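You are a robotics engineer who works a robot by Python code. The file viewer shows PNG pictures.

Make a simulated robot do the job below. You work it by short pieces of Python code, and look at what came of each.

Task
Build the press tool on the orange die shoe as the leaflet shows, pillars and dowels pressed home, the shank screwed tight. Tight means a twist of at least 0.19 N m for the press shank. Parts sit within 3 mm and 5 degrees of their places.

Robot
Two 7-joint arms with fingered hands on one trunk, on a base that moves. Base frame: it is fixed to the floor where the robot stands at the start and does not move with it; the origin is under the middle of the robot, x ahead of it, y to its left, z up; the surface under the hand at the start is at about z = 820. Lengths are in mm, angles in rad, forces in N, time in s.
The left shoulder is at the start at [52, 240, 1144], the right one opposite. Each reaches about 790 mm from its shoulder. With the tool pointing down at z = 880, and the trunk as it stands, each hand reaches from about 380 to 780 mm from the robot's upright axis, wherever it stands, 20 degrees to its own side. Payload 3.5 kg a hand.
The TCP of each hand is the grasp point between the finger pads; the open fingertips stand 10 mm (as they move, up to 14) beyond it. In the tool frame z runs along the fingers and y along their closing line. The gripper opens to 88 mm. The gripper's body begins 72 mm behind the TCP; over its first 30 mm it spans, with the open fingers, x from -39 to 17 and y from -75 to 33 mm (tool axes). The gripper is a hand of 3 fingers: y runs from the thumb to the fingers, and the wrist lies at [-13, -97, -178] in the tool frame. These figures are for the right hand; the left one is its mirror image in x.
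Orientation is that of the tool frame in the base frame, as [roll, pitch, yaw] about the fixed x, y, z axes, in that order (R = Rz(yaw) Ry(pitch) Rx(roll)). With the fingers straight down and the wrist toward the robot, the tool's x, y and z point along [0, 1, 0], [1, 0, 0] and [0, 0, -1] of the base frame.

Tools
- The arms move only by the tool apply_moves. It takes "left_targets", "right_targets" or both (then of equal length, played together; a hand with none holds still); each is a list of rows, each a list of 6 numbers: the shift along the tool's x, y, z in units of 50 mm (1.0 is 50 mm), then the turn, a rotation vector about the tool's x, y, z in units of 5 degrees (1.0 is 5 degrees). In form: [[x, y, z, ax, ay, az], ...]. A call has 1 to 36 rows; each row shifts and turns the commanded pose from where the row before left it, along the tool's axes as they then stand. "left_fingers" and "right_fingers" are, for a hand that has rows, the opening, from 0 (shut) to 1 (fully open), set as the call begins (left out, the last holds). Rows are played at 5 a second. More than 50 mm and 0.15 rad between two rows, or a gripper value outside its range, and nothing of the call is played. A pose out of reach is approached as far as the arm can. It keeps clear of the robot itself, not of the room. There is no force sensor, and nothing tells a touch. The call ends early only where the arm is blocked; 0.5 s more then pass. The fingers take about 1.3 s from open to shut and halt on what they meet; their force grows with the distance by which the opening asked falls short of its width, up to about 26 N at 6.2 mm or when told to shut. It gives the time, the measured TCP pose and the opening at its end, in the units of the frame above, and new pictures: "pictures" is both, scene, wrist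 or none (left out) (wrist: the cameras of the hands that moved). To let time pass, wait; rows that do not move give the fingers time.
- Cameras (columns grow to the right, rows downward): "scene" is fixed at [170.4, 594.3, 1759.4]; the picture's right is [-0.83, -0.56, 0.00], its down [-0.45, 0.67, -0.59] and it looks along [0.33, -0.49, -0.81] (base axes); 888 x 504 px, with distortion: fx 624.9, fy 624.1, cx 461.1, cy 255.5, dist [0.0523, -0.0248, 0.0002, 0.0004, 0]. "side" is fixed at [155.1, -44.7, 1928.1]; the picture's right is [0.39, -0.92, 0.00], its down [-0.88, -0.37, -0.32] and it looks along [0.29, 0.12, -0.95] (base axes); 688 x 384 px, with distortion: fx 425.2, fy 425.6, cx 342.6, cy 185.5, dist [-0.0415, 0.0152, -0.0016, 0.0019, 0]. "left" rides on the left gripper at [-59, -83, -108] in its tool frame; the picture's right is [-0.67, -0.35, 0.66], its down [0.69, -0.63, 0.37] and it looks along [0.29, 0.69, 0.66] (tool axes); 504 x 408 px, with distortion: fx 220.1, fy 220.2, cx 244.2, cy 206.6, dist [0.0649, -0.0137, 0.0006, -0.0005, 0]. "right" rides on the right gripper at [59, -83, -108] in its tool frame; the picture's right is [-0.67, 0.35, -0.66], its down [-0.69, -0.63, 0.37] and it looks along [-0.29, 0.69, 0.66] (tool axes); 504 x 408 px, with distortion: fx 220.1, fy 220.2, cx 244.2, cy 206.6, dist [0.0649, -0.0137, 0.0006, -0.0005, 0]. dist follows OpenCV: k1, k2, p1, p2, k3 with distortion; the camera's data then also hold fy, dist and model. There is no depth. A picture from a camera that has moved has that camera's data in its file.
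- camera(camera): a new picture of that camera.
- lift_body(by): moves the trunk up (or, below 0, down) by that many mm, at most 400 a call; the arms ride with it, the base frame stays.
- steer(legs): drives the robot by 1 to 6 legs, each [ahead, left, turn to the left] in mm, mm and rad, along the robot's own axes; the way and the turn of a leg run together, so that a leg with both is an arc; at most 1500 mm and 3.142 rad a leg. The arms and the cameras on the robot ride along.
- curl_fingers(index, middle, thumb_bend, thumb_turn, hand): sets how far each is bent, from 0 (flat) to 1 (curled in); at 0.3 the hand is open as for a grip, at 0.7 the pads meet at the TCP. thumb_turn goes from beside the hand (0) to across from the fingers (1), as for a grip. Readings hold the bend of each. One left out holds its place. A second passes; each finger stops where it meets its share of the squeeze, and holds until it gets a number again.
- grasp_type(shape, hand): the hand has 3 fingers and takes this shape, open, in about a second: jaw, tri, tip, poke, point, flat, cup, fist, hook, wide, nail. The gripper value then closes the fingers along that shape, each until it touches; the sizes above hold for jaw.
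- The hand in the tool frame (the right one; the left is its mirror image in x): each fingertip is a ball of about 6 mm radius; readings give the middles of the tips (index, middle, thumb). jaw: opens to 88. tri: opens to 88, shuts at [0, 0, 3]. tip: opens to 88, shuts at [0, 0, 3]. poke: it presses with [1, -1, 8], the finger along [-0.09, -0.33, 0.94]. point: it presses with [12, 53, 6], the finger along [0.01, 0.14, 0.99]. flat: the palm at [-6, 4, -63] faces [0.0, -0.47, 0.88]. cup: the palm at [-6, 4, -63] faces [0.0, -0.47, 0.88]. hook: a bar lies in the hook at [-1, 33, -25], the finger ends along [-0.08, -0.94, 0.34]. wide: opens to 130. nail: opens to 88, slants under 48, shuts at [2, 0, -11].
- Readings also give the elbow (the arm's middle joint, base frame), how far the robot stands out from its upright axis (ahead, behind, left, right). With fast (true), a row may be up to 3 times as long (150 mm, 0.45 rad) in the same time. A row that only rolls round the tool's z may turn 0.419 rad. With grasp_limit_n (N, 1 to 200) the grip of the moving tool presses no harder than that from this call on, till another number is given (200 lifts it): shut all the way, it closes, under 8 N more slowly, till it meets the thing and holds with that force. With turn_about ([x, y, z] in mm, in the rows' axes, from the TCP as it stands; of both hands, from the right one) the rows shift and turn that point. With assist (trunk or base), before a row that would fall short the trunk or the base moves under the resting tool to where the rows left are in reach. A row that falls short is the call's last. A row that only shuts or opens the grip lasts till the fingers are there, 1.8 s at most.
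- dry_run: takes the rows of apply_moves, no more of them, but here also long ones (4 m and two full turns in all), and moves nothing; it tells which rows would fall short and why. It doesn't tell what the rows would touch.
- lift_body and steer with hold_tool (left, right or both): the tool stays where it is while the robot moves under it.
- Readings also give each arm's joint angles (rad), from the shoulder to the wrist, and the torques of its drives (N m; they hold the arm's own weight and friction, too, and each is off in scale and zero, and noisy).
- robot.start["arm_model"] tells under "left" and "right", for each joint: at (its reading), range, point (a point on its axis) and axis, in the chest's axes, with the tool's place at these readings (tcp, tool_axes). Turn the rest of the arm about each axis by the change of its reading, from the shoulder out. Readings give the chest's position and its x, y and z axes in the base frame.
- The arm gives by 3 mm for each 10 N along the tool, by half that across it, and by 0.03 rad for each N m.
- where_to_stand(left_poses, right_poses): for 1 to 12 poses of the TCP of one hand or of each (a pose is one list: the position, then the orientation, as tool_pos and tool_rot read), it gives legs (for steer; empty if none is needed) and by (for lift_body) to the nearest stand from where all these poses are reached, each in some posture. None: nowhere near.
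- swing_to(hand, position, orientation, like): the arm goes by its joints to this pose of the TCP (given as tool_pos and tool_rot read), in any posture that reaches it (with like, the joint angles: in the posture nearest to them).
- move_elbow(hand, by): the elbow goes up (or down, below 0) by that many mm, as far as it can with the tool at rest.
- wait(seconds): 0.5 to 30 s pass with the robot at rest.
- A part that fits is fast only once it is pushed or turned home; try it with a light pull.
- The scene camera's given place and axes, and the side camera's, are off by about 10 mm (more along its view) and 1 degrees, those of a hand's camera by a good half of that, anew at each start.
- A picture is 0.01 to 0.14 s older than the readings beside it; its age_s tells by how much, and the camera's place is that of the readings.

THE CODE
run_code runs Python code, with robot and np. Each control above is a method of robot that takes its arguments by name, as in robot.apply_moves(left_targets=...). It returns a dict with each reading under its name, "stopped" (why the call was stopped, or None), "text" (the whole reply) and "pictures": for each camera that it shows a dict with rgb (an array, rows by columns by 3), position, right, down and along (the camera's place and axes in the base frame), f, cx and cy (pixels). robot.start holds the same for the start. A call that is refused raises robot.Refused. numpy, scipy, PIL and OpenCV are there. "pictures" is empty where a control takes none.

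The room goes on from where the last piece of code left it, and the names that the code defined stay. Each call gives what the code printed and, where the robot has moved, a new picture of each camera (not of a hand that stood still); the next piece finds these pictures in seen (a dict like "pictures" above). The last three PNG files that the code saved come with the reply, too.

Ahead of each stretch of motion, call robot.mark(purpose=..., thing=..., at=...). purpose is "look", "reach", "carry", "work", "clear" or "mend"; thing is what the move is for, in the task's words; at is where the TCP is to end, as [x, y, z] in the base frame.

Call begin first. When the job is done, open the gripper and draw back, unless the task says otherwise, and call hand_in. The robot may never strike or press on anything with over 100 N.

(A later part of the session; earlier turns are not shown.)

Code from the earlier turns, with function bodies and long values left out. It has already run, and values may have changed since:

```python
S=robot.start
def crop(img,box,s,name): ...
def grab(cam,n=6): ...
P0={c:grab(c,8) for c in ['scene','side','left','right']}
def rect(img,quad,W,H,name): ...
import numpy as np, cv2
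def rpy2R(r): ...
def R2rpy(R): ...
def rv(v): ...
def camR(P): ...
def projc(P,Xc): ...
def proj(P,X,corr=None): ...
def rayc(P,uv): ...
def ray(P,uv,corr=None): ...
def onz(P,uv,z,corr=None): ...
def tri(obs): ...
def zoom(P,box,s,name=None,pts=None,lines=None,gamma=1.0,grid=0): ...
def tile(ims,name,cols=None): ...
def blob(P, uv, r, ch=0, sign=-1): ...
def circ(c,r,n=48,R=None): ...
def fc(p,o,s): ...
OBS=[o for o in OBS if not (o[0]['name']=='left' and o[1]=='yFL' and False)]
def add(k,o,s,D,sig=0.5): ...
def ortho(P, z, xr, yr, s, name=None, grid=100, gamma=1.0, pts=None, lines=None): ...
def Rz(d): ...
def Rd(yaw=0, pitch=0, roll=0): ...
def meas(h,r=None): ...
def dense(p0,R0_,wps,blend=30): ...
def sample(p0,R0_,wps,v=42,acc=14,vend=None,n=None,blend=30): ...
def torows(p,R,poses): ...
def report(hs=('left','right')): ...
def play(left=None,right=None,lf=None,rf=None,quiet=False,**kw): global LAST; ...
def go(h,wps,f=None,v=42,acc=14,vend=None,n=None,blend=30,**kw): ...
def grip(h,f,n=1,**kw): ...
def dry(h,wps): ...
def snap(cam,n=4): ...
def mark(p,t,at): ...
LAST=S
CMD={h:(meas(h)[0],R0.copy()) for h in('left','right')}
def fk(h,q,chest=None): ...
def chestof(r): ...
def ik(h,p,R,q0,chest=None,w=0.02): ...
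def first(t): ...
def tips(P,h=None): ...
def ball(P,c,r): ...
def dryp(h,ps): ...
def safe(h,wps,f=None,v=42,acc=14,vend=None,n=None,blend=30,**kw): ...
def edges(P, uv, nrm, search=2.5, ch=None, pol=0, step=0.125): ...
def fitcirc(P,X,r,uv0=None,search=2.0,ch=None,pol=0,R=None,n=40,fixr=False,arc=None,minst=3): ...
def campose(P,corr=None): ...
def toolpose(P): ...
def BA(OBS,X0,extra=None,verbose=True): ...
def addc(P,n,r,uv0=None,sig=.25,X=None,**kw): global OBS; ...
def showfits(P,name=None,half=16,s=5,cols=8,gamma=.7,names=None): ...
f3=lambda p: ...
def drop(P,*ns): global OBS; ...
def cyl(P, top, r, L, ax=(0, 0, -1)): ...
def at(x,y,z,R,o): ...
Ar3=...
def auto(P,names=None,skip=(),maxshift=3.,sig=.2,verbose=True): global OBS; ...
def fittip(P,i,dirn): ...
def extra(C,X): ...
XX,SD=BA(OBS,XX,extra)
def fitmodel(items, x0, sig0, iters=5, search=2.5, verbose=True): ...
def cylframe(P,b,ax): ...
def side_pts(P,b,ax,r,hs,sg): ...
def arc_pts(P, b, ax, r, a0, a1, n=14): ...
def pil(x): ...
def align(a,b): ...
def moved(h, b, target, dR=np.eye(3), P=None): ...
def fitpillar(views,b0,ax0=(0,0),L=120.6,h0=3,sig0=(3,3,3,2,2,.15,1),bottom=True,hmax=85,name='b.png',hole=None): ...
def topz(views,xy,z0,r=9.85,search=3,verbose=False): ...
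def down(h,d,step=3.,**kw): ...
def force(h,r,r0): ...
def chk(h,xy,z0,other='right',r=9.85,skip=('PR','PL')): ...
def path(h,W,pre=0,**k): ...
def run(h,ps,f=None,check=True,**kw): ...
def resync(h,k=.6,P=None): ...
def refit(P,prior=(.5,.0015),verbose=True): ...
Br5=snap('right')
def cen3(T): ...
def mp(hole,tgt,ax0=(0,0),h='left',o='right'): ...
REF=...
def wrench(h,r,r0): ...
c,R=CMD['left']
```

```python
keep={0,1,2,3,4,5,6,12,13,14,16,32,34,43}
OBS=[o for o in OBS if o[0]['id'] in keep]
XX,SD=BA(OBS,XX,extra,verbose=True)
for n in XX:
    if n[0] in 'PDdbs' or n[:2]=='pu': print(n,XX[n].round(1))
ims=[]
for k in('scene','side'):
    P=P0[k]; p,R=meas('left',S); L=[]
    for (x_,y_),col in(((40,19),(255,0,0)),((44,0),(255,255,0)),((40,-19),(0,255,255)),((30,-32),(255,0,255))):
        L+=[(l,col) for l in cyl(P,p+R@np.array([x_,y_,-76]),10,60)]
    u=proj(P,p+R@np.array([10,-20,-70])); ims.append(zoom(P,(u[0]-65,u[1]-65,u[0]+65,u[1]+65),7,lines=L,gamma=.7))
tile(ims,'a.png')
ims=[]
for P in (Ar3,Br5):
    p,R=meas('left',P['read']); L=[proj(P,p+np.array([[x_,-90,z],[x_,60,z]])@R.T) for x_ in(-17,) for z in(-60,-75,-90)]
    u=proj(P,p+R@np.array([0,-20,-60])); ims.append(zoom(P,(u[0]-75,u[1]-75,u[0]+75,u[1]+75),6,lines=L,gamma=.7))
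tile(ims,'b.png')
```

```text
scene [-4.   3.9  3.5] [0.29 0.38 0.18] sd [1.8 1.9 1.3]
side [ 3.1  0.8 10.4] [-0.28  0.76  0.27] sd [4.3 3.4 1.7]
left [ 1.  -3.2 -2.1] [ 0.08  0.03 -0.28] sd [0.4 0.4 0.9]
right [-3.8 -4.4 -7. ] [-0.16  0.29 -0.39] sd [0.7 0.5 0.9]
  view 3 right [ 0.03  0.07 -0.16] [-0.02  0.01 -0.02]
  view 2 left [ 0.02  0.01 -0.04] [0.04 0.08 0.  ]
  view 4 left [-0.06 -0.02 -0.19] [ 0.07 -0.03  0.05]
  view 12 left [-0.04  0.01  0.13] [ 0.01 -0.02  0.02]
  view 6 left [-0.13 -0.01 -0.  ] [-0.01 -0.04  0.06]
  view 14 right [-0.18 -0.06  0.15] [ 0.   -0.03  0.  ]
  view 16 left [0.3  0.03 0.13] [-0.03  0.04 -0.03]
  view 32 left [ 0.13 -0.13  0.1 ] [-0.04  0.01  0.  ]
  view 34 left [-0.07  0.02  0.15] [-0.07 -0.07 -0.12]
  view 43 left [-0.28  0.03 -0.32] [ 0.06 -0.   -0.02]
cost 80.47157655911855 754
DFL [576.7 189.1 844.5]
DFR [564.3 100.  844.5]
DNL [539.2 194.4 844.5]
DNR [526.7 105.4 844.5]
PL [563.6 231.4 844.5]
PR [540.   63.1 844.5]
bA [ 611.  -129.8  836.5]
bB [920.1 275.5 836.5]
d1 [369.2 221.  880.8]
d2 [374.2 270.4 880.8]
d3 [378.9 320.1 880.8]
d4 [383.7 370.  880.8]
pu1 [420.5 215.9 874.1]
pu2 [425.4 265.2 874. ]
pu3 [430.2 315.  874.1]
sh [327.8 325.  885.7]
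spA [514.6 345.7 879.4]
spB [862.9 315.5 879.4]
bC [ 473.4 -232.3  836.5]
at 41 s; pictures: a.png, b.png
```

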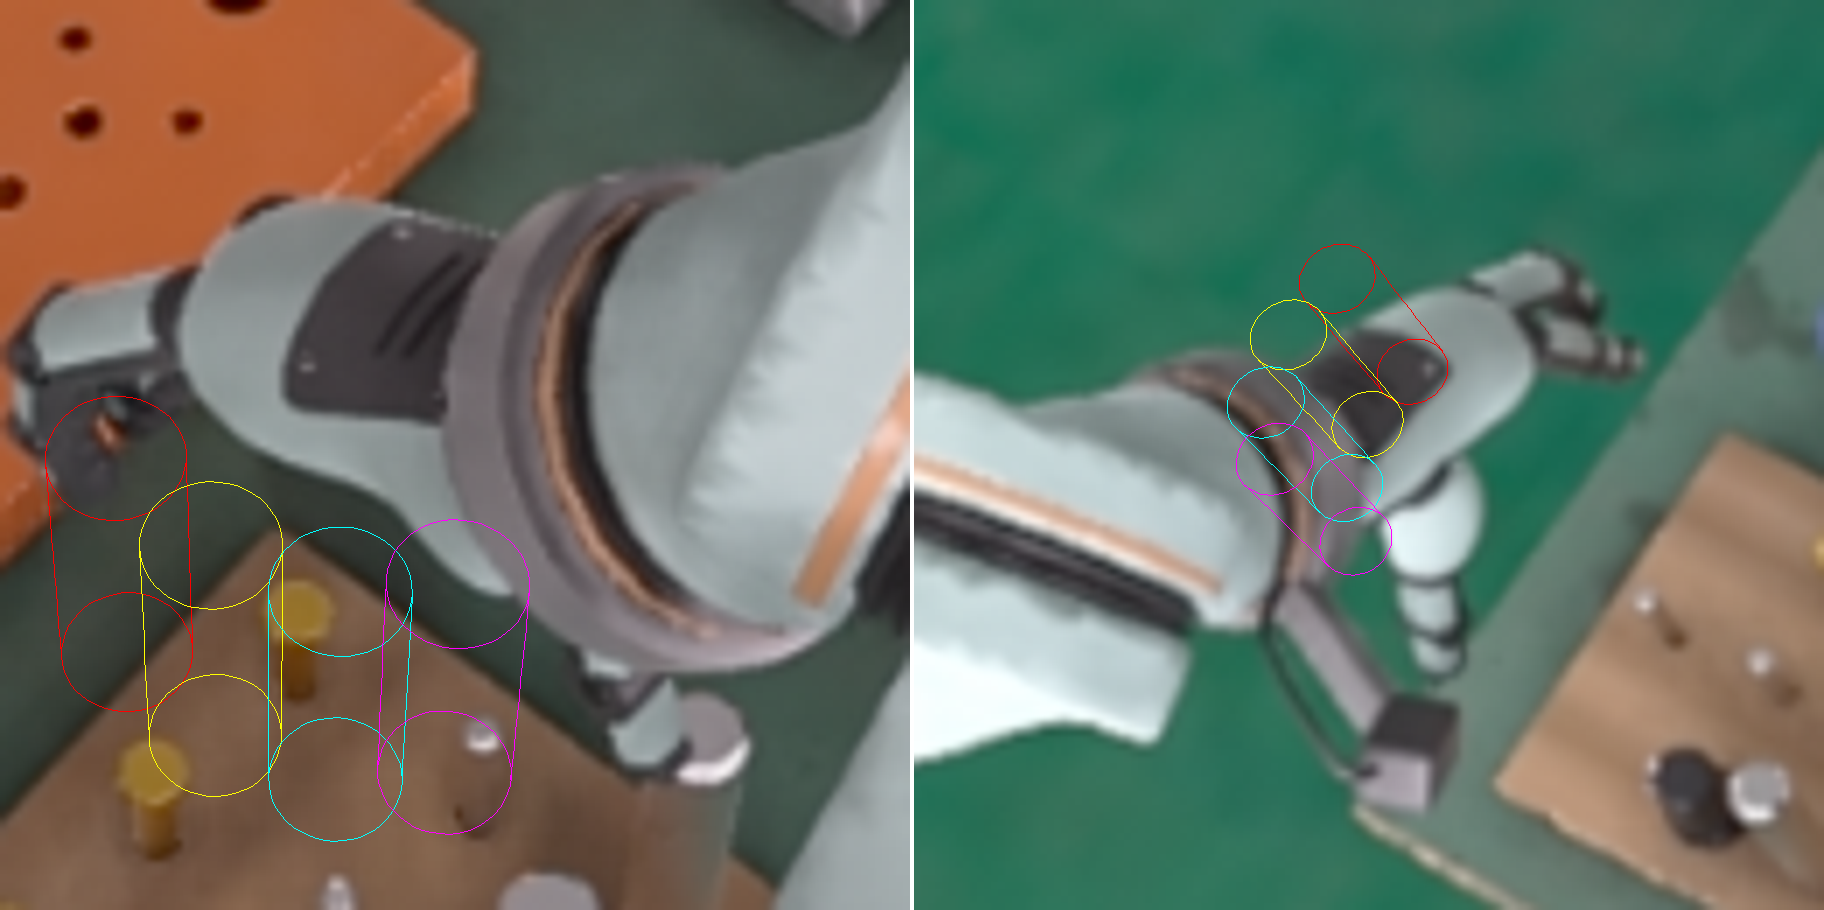

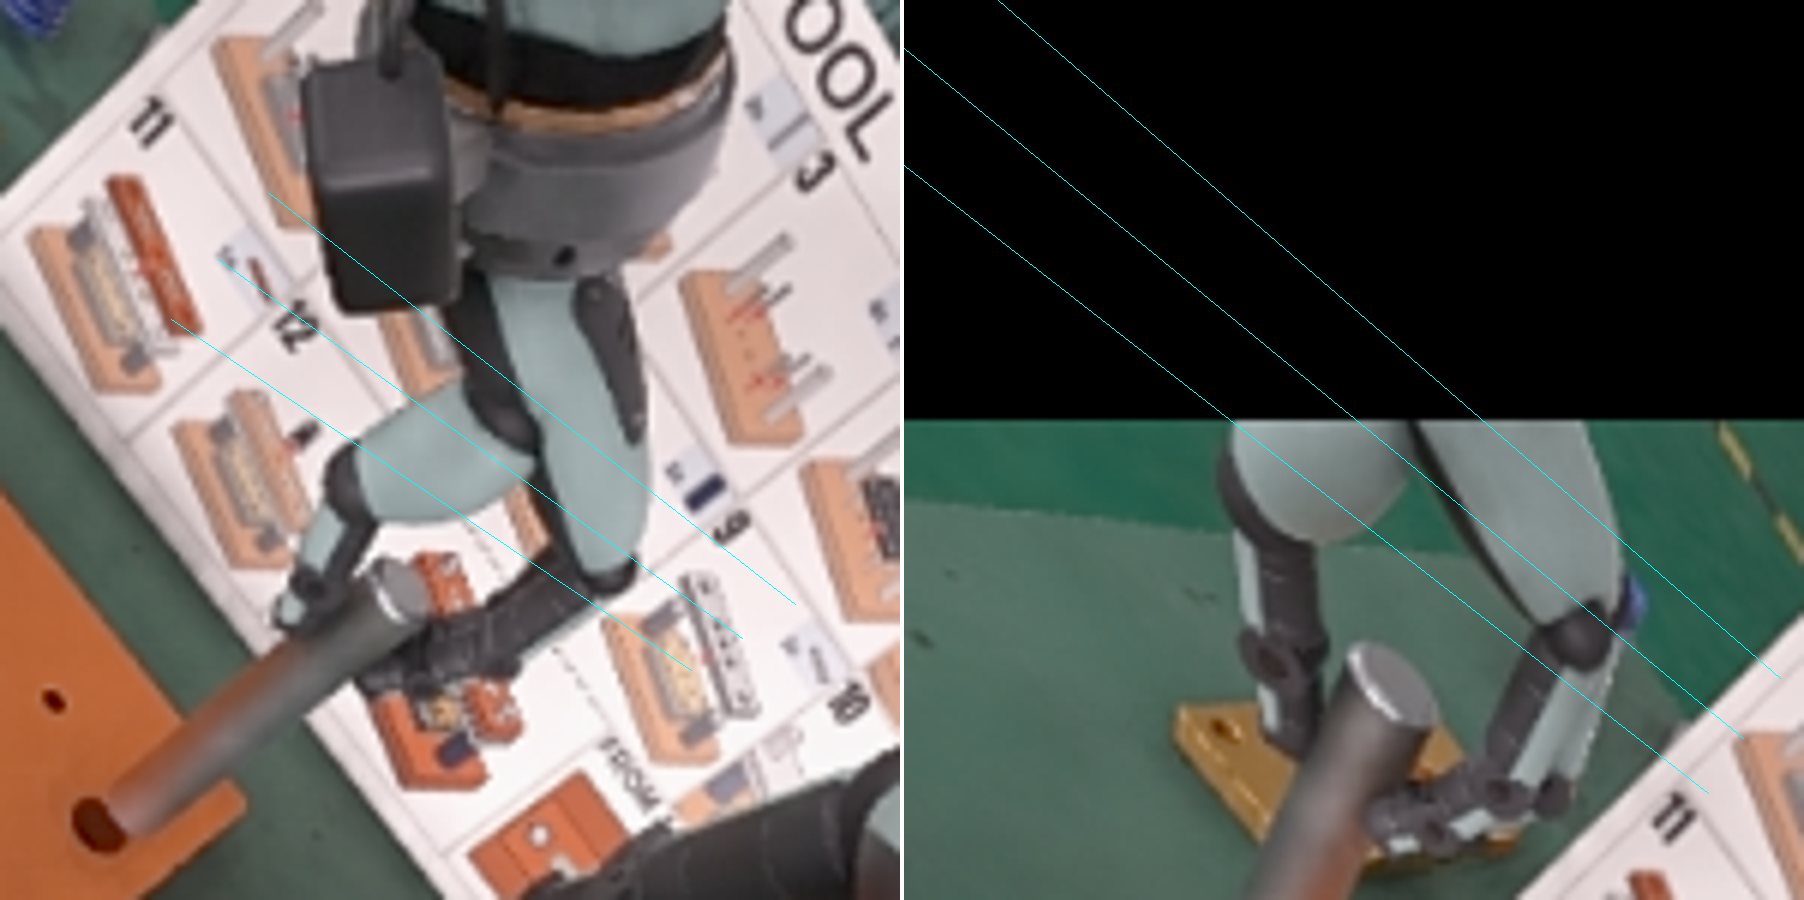

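```python
CMD['left']=(CMD['left'][0]+[1,1.8,-.5],CMD['left'][1])
c,R=CMD['left']; OD=np.array([2.1,.5,0]); R2=Rd(-12); g=at(*XX['d1'][:2],875.5,R2,OD)
mark('clear','second guide pillar',c+[0,0,42])
r=run('left',path('left',[(c+[0,0,42],R)],pre=1,vend=20),f=0.48)
mark('reach','first dowel',g)
r=run('left',path('left',[(np.array([470,228,980.]),Rd(-40),40),(np.array([g[0],g[1],925]),R2,25),(g,R2)],vend=8),f=0.3)
if r:
    resync('left',.3)
    D1=snap('left'); auto(D1,skip=['PR','PL']); refit(D1); t,Q=toolpose(D1); print('dowel in tool',(Q.T@(XX['d1']-t)).round(1))
    zoom(D1,(190,170,370,350),5,'a.png',lines=cyl(D1,XX['d1']-[0,0,1],3.9,44)+[ball(D1,c,6) for c in tips(D1)],gamma=.8)
```

```text
left t 43.3 pos [558.5 229.2 973.6] meas-cmd [-0.5  2.6 -0.9] rot err deg [ 0.06 -0.16  0.1 ] w 41.4 tips [[-5.0, 25.5, 3.0], [8.3, 26.5, 4.4], [-0.6, -27.6, 1.9]]
   q [0.965, 1.002, -0.473, 1.597, 1.979, -1.546, -0.005] tau [12.79, 6.34, 5.29, 1.34, 0.33, 0.32, 0.05] elb [269.5, 446.7, 1064.3] chest [15.4, 1.2, 1148.0]
NOT PLAYED: left hand would fall short: row 8, 9 (row 8: joint 4 at its end (1 is at the shoulder); short by 8.0 mm and 0.035 rad; another posture of the arm reaches the last pose; with assist the robot looks for a place from which the rows a
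at 43 s; pictures: scene, left, side
```

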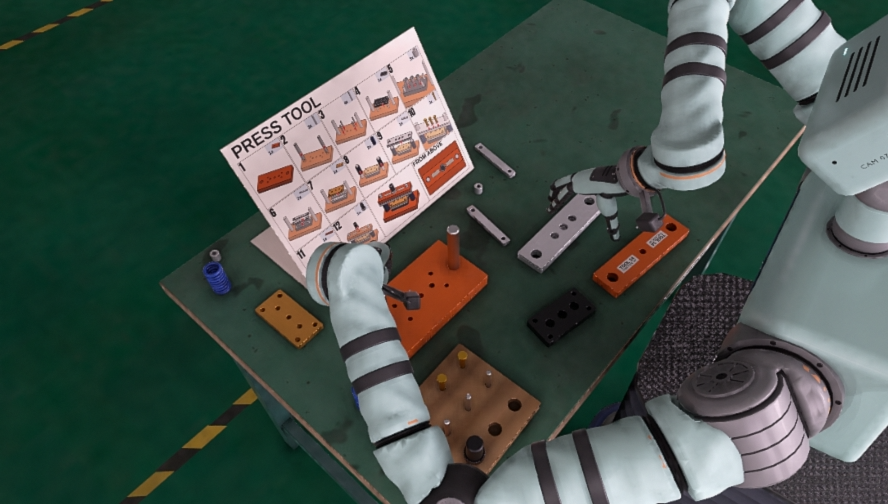

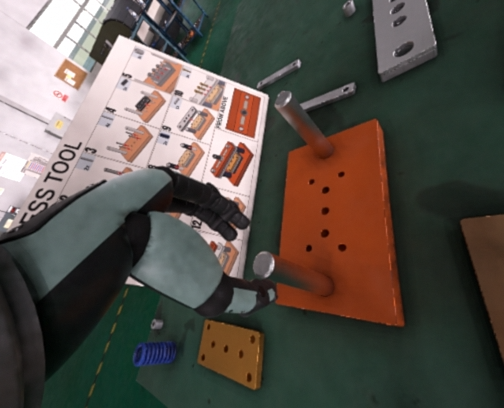

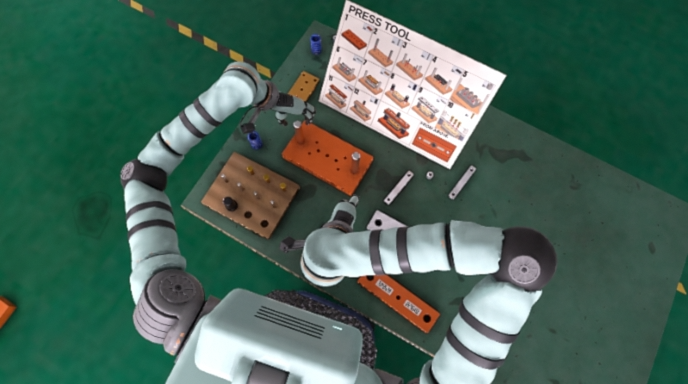

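```python
R2=Rd(-35); g=at(*XX['d1'][:2],875.5,R2,OD)
mark('reach','first dowel',g)
r=run('left',path('left',[(np.array([470,228,975.]),Rd(-48),40),(np.array([g[0],g[1],925]),R2,25),(g,R2)],vend=8),f=0.3)
if r:
    resync('left',.3)
    D1=snap('left'); auto(D1,skip=['PR','PL']); refit(D1); t,Q=toolpose(D1); print('dowel in tool',(Q.T@(XX['d1']-t)).round(1))
    zoom(D1,(190,170,370,350),5,'a.png',lines=cyl(D1,XX['d1']-[0,0,1],3.9,44)+[ball(D1,c,6) for c in tips(D1)],gamma=.8)
```

```text
left t 45.7 pos [367.  220.6 874. ] meas-cmd [-0.6  1.1 -1.5] rot err deg [-0.11  0.04  0.06] w 26.5 tips [[-5.1, 18.7, 3.5], [9.6, 18.6, 2.9], [-0.6, -19.4, 2.7]]
   q [0.284, 1.229, -0.4, 2.438, 1.236, -1.272, 0.822] tau [6.33, 6.98, 4.48, 1.83, 0.04, 0.25, 0.05] elb [119.0, 517.9, 1037.6] chest [15.2, 1.6, 1149.7]
left 57 ['hL', 'DNR', 'SM', 'SR', 'r1N', 'kFL', 'kNL', 'k1', 'k2', 'k3']
refit left 57 10 [ 0.18 -0.04 -0.38] [0.03 0.06 0.07] rms px 0.13
dowel in tool [ 2.1  1.7 -6.9]
at 46 s; pictures: scene, left, side, a.png
```

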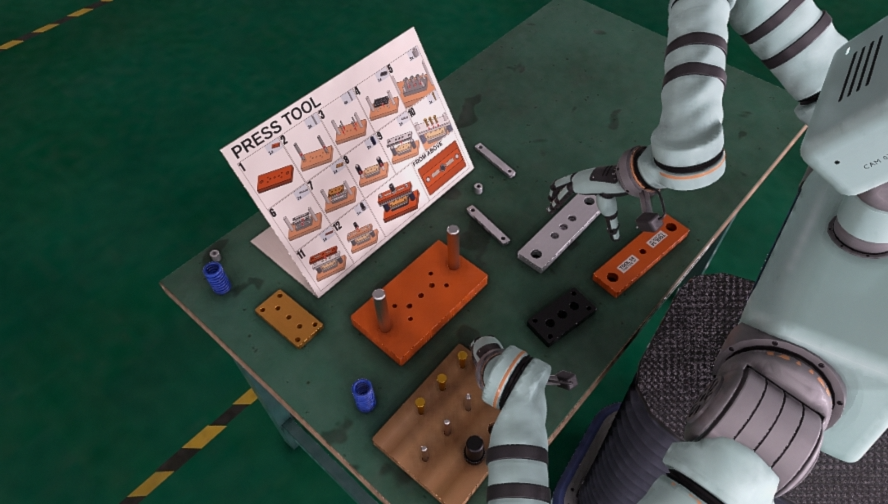

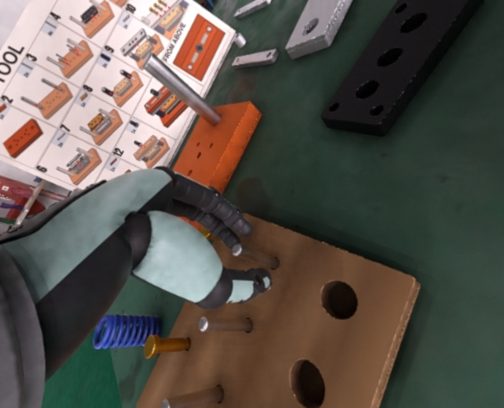

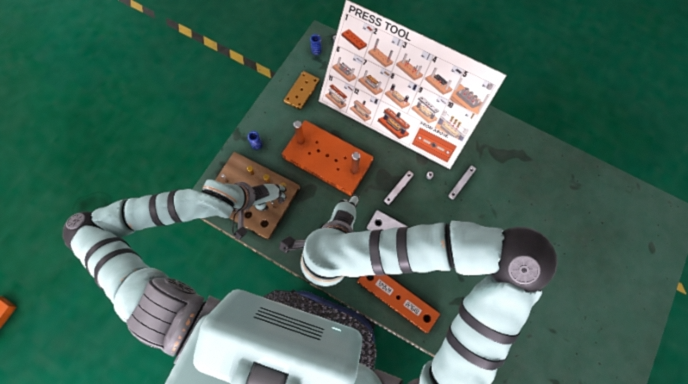

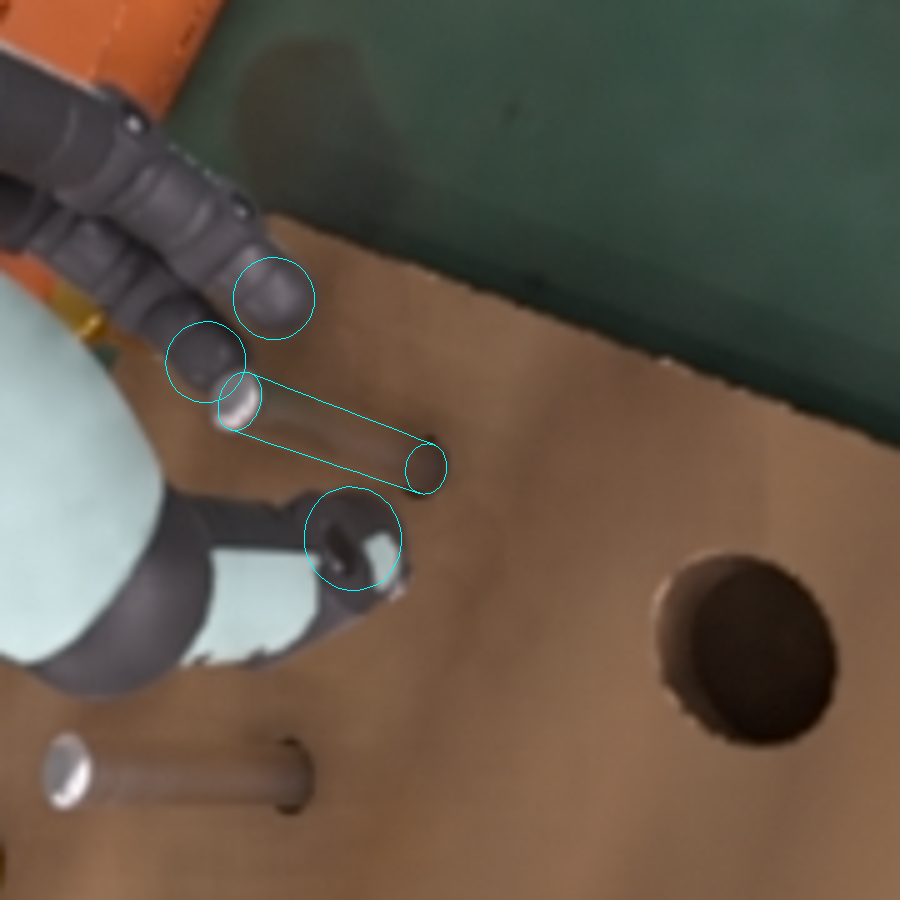

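```python
r=grip('left',0,grasp_limit_n=7); print(cen3(LAST['left_fingertips']))
D2=snap('left'); auto(D2,skip=['PR','PL'],verbose=False); refit(D2)
xy=XX['p1'][:2]
it=[(D1,lambda P,x:arc_pts(P,np.array([x[0],x[1],x[2]]),(0,0,1),x[3],-180,170,36),dict(minst=2,search=3))]
x,E=fitmodel(it,[*xy,835,10.5],[.4,.4,5,1])
it=[(D1,lambda P,y:arc_pts(P,np.array([x[0],x[1],y[0]]),(0,0,1),x[3],130,230,14),dict(minst=1,search=3,pol=1))]
y,E2=fitmodel(it,[827],[5])
tile([zoom(D1,(310,270,370,330),12,pts=np.r_[E[0][1],E2[0][1]],gamma=.6),zoom(D2,(205,215,305,315),8,lines=[ball(D2,c,6) for c in tips(D2)],gamma=.7)],'a.png')
```

```text
left t 47.2 pos [367.1 220.6 874.2] meas-cmd [-0.3  0.7 -0.9] rot err deg [-0.02 -0.03 -0.11] w 0.0 tips [[-5.4, 1.1, 3.0], [8.4, 6.2, 4.2], [-0.7, -7.6, 1.5]]
   q [0.286, 1.229, -0.4, 2.438, 1.236, -1.272, 0.822] tau [5.57, 6.52, 4.79, 1.8, -0.1, 0.36, 0.0] elb [119.0, 517.9, 1037.6] chest [15.3, 1.6, 1149.7]
(array([ 2.868392  , -0.05270777]), np.float64(8.348355616193382))
refit left 58 10 [ 0.07 -0.13 -0.25] [ 0.01  0.05 -0.01] rms px 0.17
fit [317.62 226.17 835.31  10.71] sd [0.39 0.07 1.05 0.08]
    left 36 / 36 med -0.01 mad 0.06
fit [824.57] sd [0.15]
    left 14 / 14 med 0.00 mad 0.05
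at 47 s; pictures: scene, left, side, a.png
```

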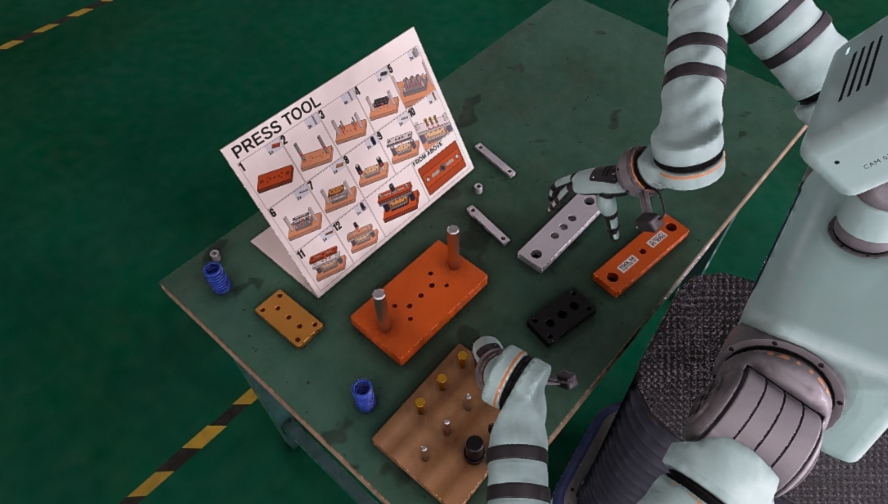

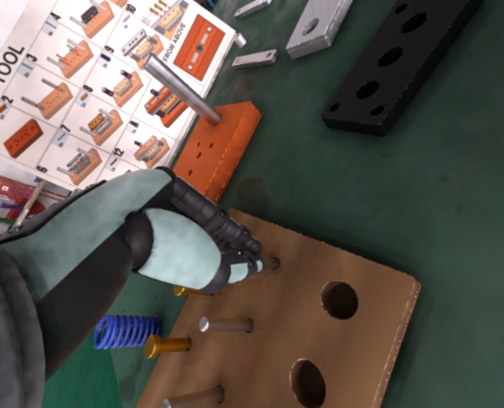

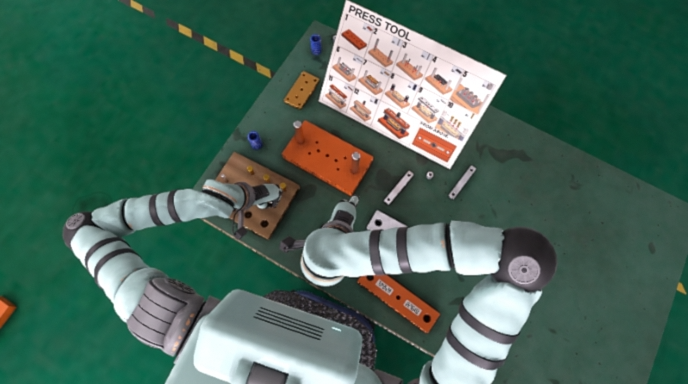

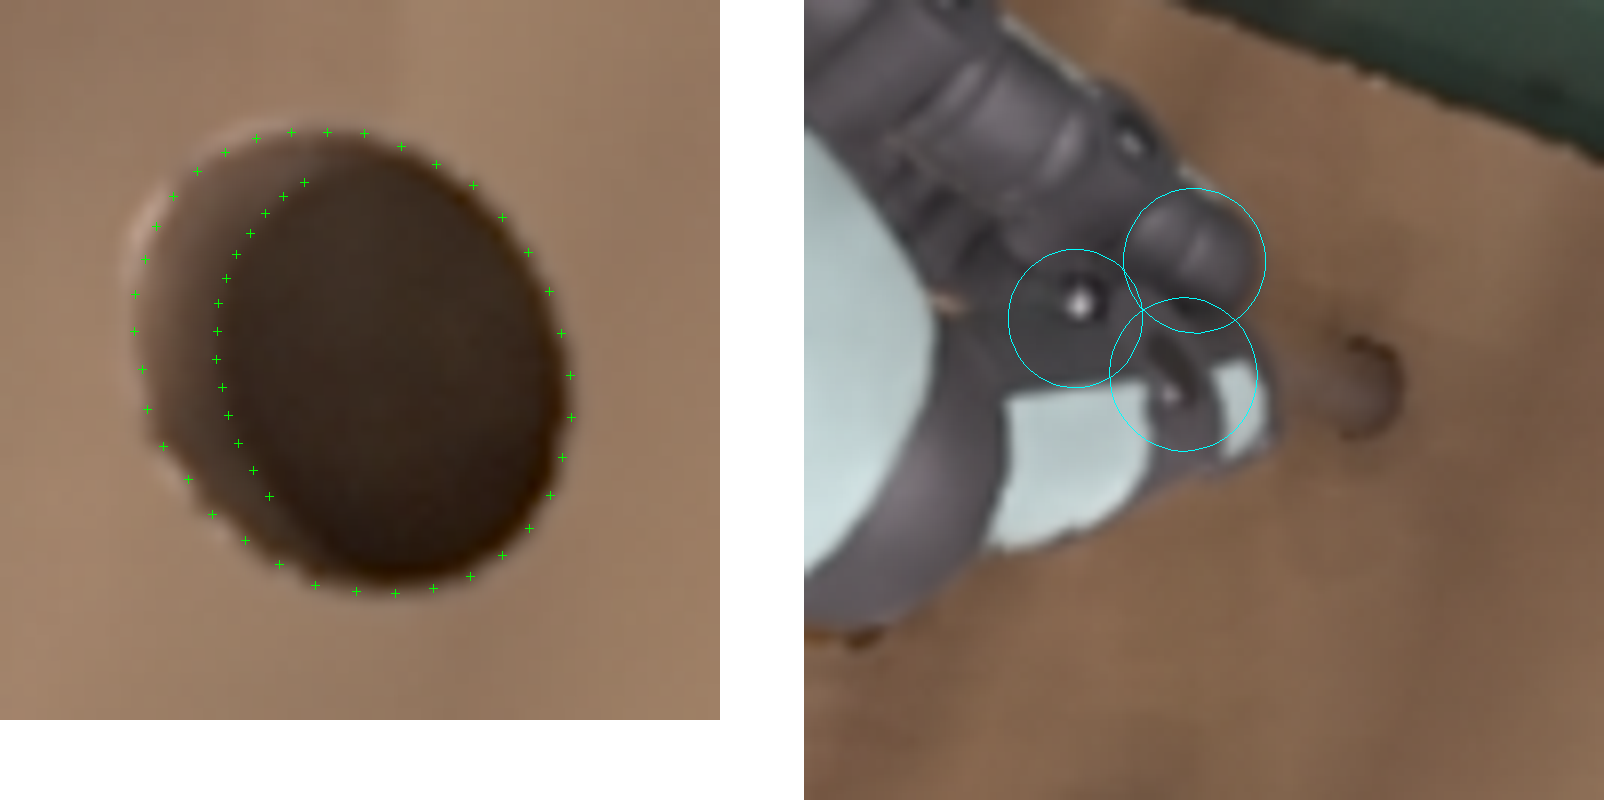

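```python
def handballs(h,w):
    a=w/2+6; s=1 if h=='left' else -1; B=[]
    def cap(p,q,r0,r1,n=6):
        for t in np.linspace(0,1,n): B.append([*(np.array(p)*(1-t)+np.array(q)*t),r0*(1-t)+r1*t])
    for x0,x1 in((-5,-7),(9,12)):
        pip=(x1,27+.55*a,-30-.1*a); cap((x0,a,3),pip,6,9); cap(pip,(x1,28,-74),9,10)
    mcp=(2,-30-.55*a,-45); cap((0,-a,2),mcp,7,12); cap(mcp,(5,-35,-80),14,20)
    for x0 in(-3,20): cap((x0*.7,22,-82),(x0,-45,-125),13,17)
    cap((8,-65,-140),(13,-97,-178),40,45,3); cap((-59,-83,-108),(-62,-100,-130),19,19,2); cap((-60,-95,-135),(-20,-85,-150),10,10,4)
    B=np.array(B,float); B[:,0]*=s; return B
OBST={'pilR':(*XX['PR'][:2],948.5,10),'pilL':(*XX['PL'][:2],948.5,10),'spA':(*XX['spA'][:2],881,15),'spB':(*XX['spB'][:2],881,15),'sh':(*XX['sh'][:2],886,12)}
for n in('pu1','pu2','pu3'): OBST[n]=(*XX[n][:2],874.5,7.2)
for n in('d2','d3','d4'): OBST[n]=(*XX[n][:2],881,4)
LQ=np.array([[712,241,820],[657,-182,820],[804,-199,1085],[862,221,1085.]])
def leafdist(X):
    e1=LQ[1]-LQ[0]; e2=LQ[3]-LQ[0]; u=np.clip((X-LQ[0])@e1/(e1@e1),0,1); v=np.clip((X-LQ[0])@e2/(e2@e2),0,1)
    return np.linalg.norm(X-LQ[0]-u[:,None]*e1-v[:,None]*e2,axis=1)
def room(h,ps,w,extra=None,skip=(),show=3):
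    B=handballs(h,w)
    if extra is not None: B=np.r_[B,extra]
    out={}; pp=[CMD[h]]+list(ps)
    for (p0,Q0),(p1,Q1) in zip(pp[:-1],pp[1:]):
        for t in(.34,.67,1):
            X=(p0+B[:,:3]@Q0.T)*(1-t)+(p1+B[:,:3]@Q1.T)*t
            for n,(x,y,z,r) in OBST.items():
                if n in skip: continue
                dr=np.hypot(X[:,0]-x,X[:,1]-y)-r; dz=X[:,2]-z; d=np.where((dr>0)&(dz>0),np.hypot(dr,dz),np.maximum(dr,dz))-B[:,3]
                out[n]=min(out.get(n,1e9),d.min())
            out['leaflet']=min(out.get('leaflet',1e9),(leafdist(X)-B[:,3]).min())
    o=sorted(out.items(),key=lambda a:a[1])[:show]; print('room',[(n,round(float(d),1)) for n,d in o]); return o[0][1]
DOW=np.array([[2.5,0,z,4] for z in range(10,52,8)],float)
c,R=CMD['left']; R3=Rd(-8); e=at(*XX['DNR'][:2],901,R3,np.array([2.9,0,0]))
ps=path('left',[(c+[0,0,42],R,22),(np.array([e[0]-45,e[1]+35,925]),R3,30),(np.array([e[0],e[1],915]),R3,10),(e,R3)],acc=9)
if room('left',ps,4,DOW)>4:
    mark('carry','first dowel',e); r=run('left',ps+[ps[-1]])
    if r:
        D3=snap('left',6); Dr3=snap('right',6); Ds3=snap('scene',6)
        for P in(D3,Dr3): auto(P,skip=['PR','PL','DNR']); refit(P)
        t,Q=toolpose(D3); top=t+Q@np.array([2.9,0,-6.6]); ims=[]
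        for P,s,hw in((D3,10,32),(Dr3,16,20),(Ds3,16,20)):
            u=proj(P,top+Q[:,2]*40); ims.append(zoom(P,(u[0]-hw,u[1]-hw,u[0]+hw,u[1]+hw),s,lines=cyl(P,top,3.9,56,Q[:,2])+[proj(P,circ(XX['DNR'],4.1))],gamma=.75))
            ims.append(zoom(P,(u[0]-hw,u[1]-hw,u[0]+hw,u[1]+hw),s,gamma=.75))
        tile(ims[0::2]+ims[1::2],'a.png',3)
```

```text
room [('pilR', 12.7), ('pu1', 14.4), ('d2', 33.9)]
left t 50.1 pos [528.3 102.8 899.7] meas-cmd [ 2.   0.3 -1.3] rot err deg [ 0.13 -0.34 -0.18] w 0.0 tips [[-5.5, -3.3, 1.2], [10.1, 5.1, 3.9], [-0.3, -7.0, 2.6]]
   q [0.986, 0.712, -0.792, 1.93, 1.161, -1.817, 1.55] tau [11.99, 3.88, 5.54, 2.02, -0.21, 0.16, 0.02] elb [300.5, 376.4, 1010.1] chest [16.9, 1.0, 1146.8]
left 59 ['DFR', 'DNL', 'SL', 'SM', 'r1F', 'r1N', 'yNL', 'yNR']
refit left 59 8 [ 0.14  0.18 -1.57] [-0.07  0.05 -0.05] rms px 0.20
right 60 ['hL', 'hR', 'tL', 'DFL', 'DNL', 'SL', 'SM', 'SR', 'r1F', 'r1N', 'kFL', 'kNL', 'kFR', 'kNR', 'k1', 'k2', 'k3', 'h1']
refit right 60 18 [-0.16  0.51 -0.32] [-0.06 -0.06 -0.09] rms px 0.13
at 50 s; pictures: scene, left, side, a.png
```

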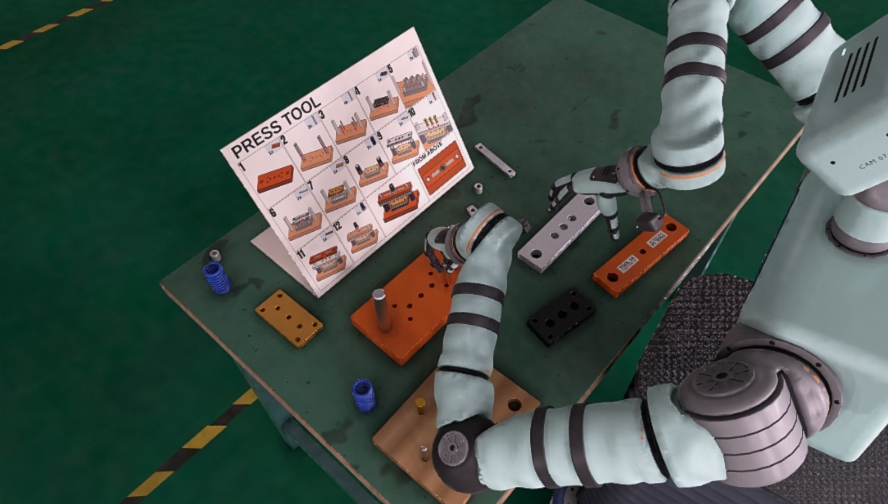

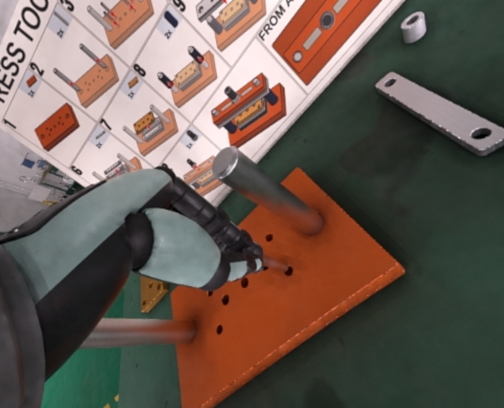

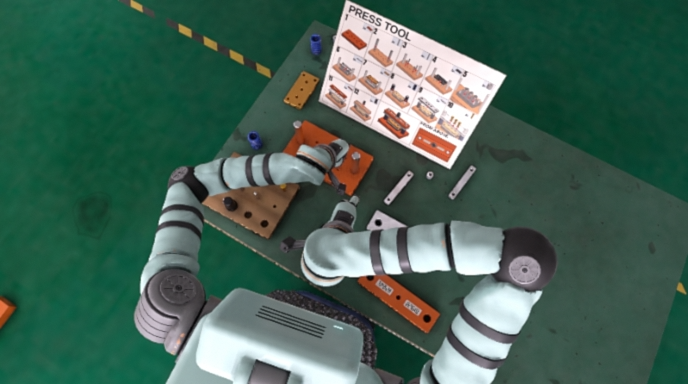

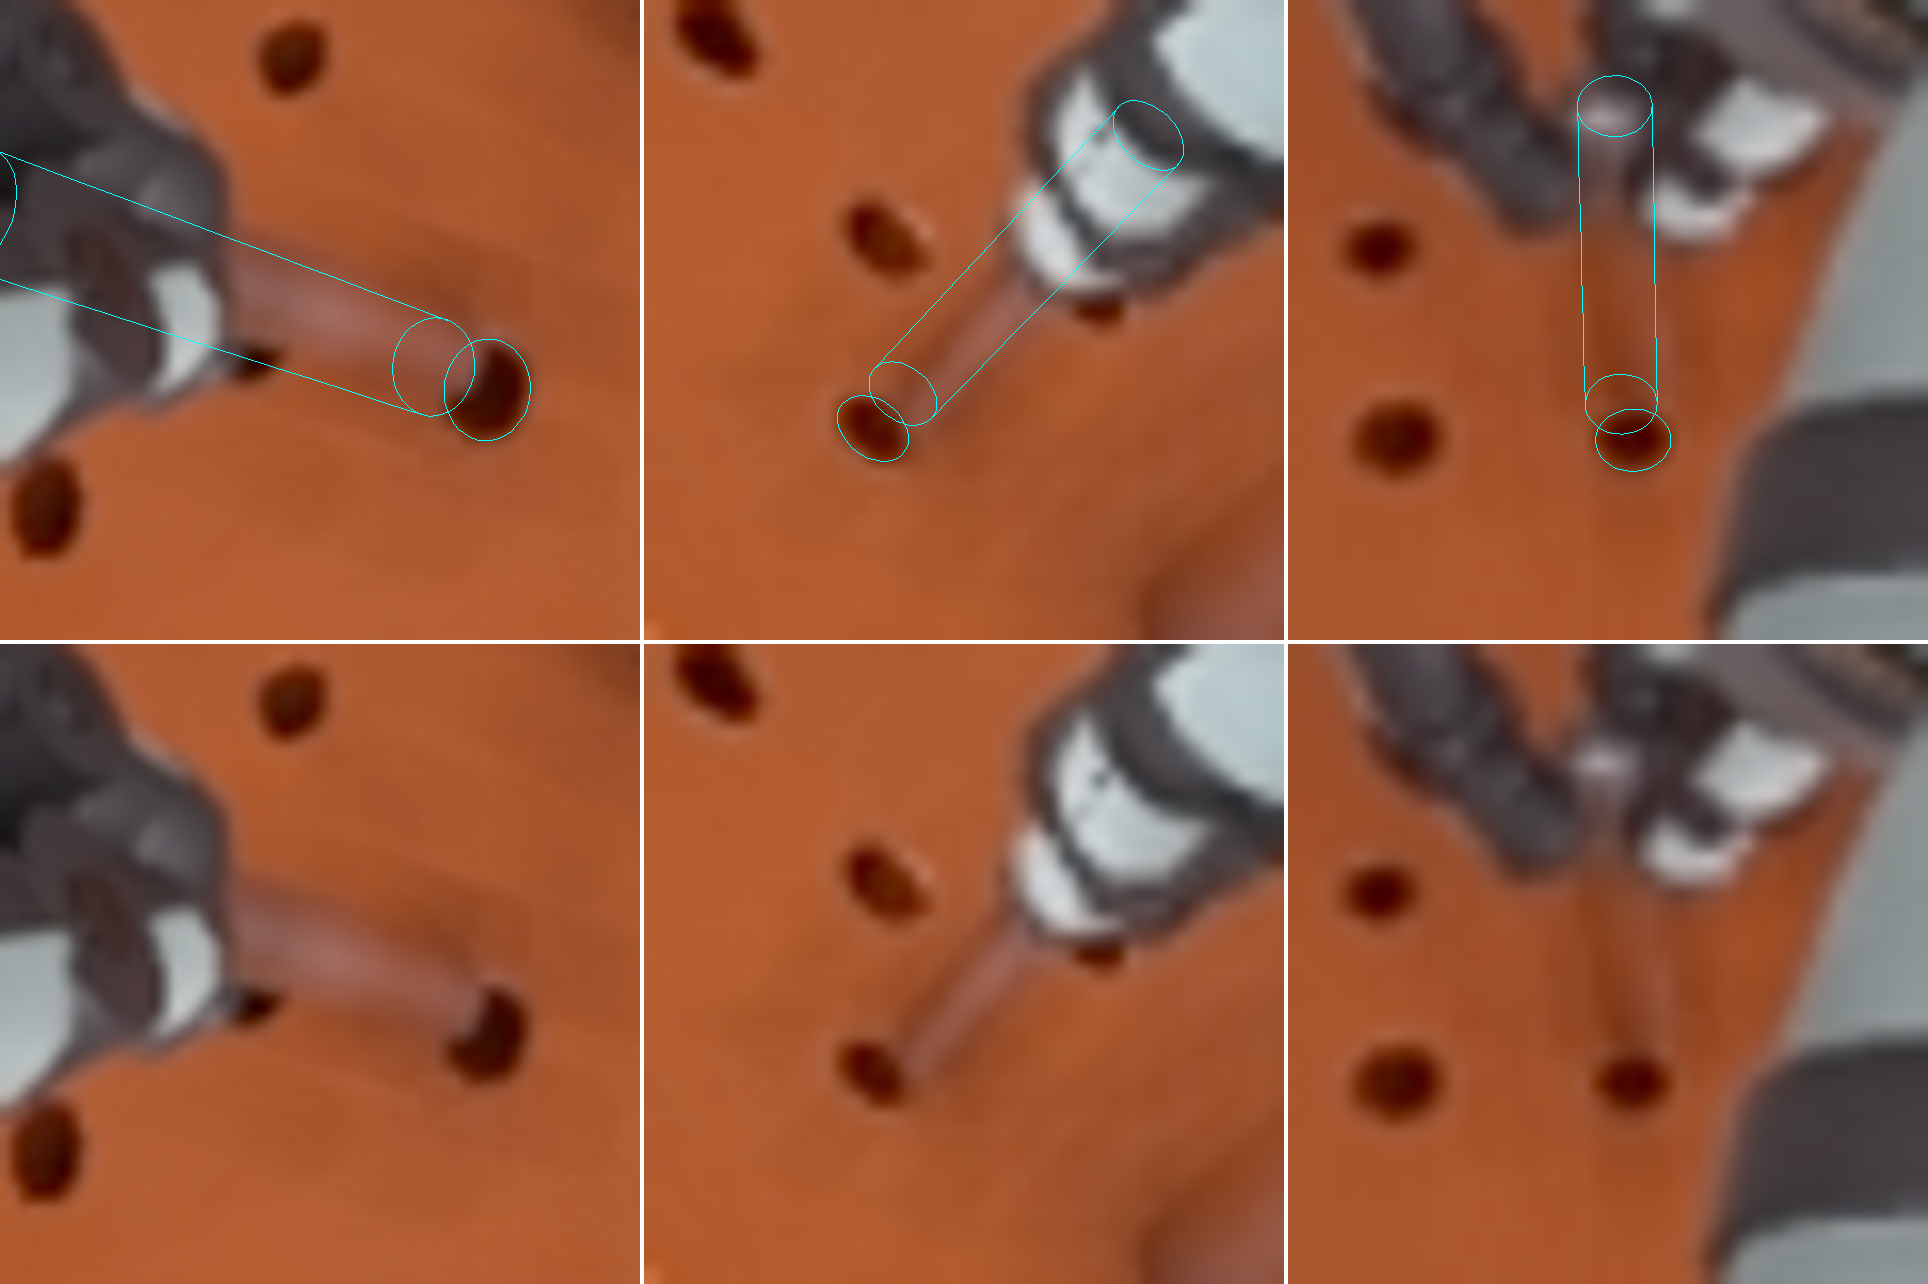

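```python
def enh(P,box,s,lines=None,pts=None,mode='BR'):
    box=[int(round(b)) for b in box]; f=P['f32']; sub=f[box[1]:box[3],box[0]:box[2]]
    med=np.median(sub.reshape(-1,3),0); g=np.clip(128+(f-med)*4,0,255).astype(np.uint8)
    Q=dict(P); Q['rgb']=g; return zoom(Q,box,s,lines=lines,pts=pts)
D3=snap('left',12); Dr3=snap('right',12); Ds3=snap('scene',12)
for P in(D3,Dr3): auto(P,skip=['PR','PL','DNR'],verbose=False); refit(P)
t,Q=toolpose(D3); top=t+Q@np.array([2.9,0,-6.6]); ims=[]
for P,s,hw in((D3,12,26),(Dr3,19.5,16),(Ds3,19.5,16)):
    u=proj(P,top+Q[:,2]*40); ims.append(enh(P,(u[0]-hw,u[1]-hw,u[0]+hw,u[1]+hw),s,pts=[proj(P,XX['DNR']),proj(P,top),proj(P,top+Q[:,2]*56)]))
tile(ims,'a.png',3)
```

```text
refit left 62 9 [ 0.17  0.13 -1.58] [-0.07  0.04 -0.05] rms px 0.24
refit right 63 18 [-0.16  0.53 -0.31] [-0.06 -0.06 -0.09] rms px 0.13
at 50 s; pictures: a.png
```

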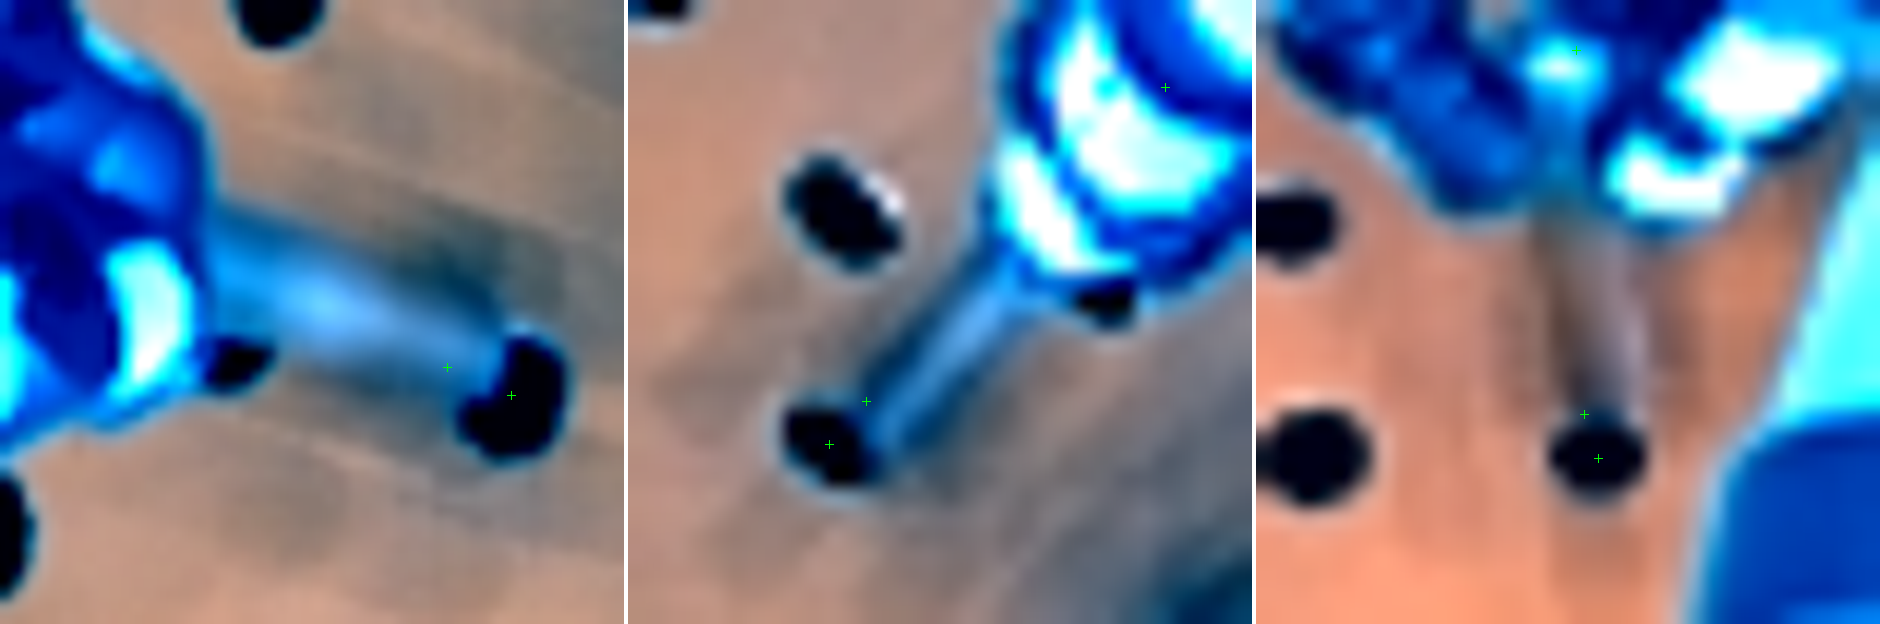

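```python
def chroma(P,X,hw=30):
    u=proj(P,X).round().astype(int); f=P['f32']; sub=f[max(u[1]-hw,0):u[1]+hw,max(u[0]-hw,0):u[0]+hw].reshape(-1,3)
    m=(sub[:,0]>1.6*sub[:,1])&(sub[:,0]>110)&(sub[:,0]>2.6*sub[:,2]); A=np.c_[sub[m,0],np.ones(m.sum())]; k=np.linalg.lstsq(A,sub[m,2],rcond=None)[0]
    k0=np.clip(k[0],.15,.4); g=f[...,2]-k0*f[...,0]; g-=np.median((sub[m,2]-k0*sub[m,0]))
    Q=dict(P); Q.pop('spl',None); Q['f32']=np.repeat((60+g*5).clip(0,255)[...,None],3,-1); Q['rgb']=Q['f32'].astype(np.uint8); return Q
def dow(x): return np.array(x[:3]),np.array([x[3]/100,x[4]/100,1]),x[5]
def fitdowel(Pl,others,hole,b0,ax0=(0,0),L=56.,r=3.9,hs=(2,26),gripxy=None,name='b.png',sig0=(2,2,1,5,5,.1),bottom=True):
    t,Q=toolpose(Pl); views=[chroma(P,hole) for P in [Pl]+others]; it=[]
    for P in views:
        for sg in(1,-1): it.append((P,lambda P,x,sg=sg,h=np.arange(*hs,2.):side_pts(P,*dow(x),h,sg),dict(minst=3,pol=-1,search=2,sig=.4)))
    if bottom: it.append((Pl,lambda P,x:arc_pts(P,dow(x)[0],dow(x)[1],x[5]-.6,-60,60,10),dict(minst=15,pol=-1,search=2.5,ch=(1,0,0),sig=.3)))
    x,E=fitmodel(it,[*b0,*ax0,r],sig0); ims=[]; b,ax,rr=dow(x); ax=ax/np.linalg.norm(ax)
    print('foot-hole',(b-hole).round(2),'axis in tool at tips',(Q.T@(b+ax*((t[2]-3-b[2])/ax[2])-t)).round(1),'top in tool',(Q.T@(b+ax*L-t)).round(1))
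    for P,P2 in zip(views,[Pl]+others):
        hw=26 if P2 is Pl else 16; u=proj(P,b+ax*16); box=(u[0]-hw,u[1]-hw,u[0]+hw,u[1]+hw); Ls=cyl(P,b,rr,L,ax)+[proj(P,circ(hole,4.1))]
        pts=np.concatenate([e for p,e in E if p is P or p is P2])
        ims.append((zoom(P,box,240/hw,pts=pts),zoom(P2,box,240/hw,lines=Ls,gamma=.75)))
    tile([i[0] for i in ims]+[i[1] for i in ims],name,len(ims)); return x
x=fitdowel(D3,[Dr3,Ds3],XX['DNR'],top+Q[:,2]*56+[-.5,-1.5,0],(2,3))
```

```text
fit [524.83 102.64 852.82   5.04   6.08   2.09] sd [0.33 0.19 0.54 2.47 1.53 0.09]
    left 12 / 12 med -0.08 mad 0.10
    left 12 / 12 med -0.56 mad 0.56
    right 12 / 12 med 0.17 mad 0.20
    right 12 / 12 med 0.33 mad 0.33
    scene 12 / 12 med -0.05 mad 0.13
    scene 12 / 12 med -0.20 mad 0.56
    left 9 / 10 med -0.00 mad 0.12
foot-hole [-1.91 -2.71  8.35] axis in tool at tips [ 2.5 -0.6  3. ] top in tool [ 3.3 -0.  -8.3]
at 50 s; pictures: b.png
```

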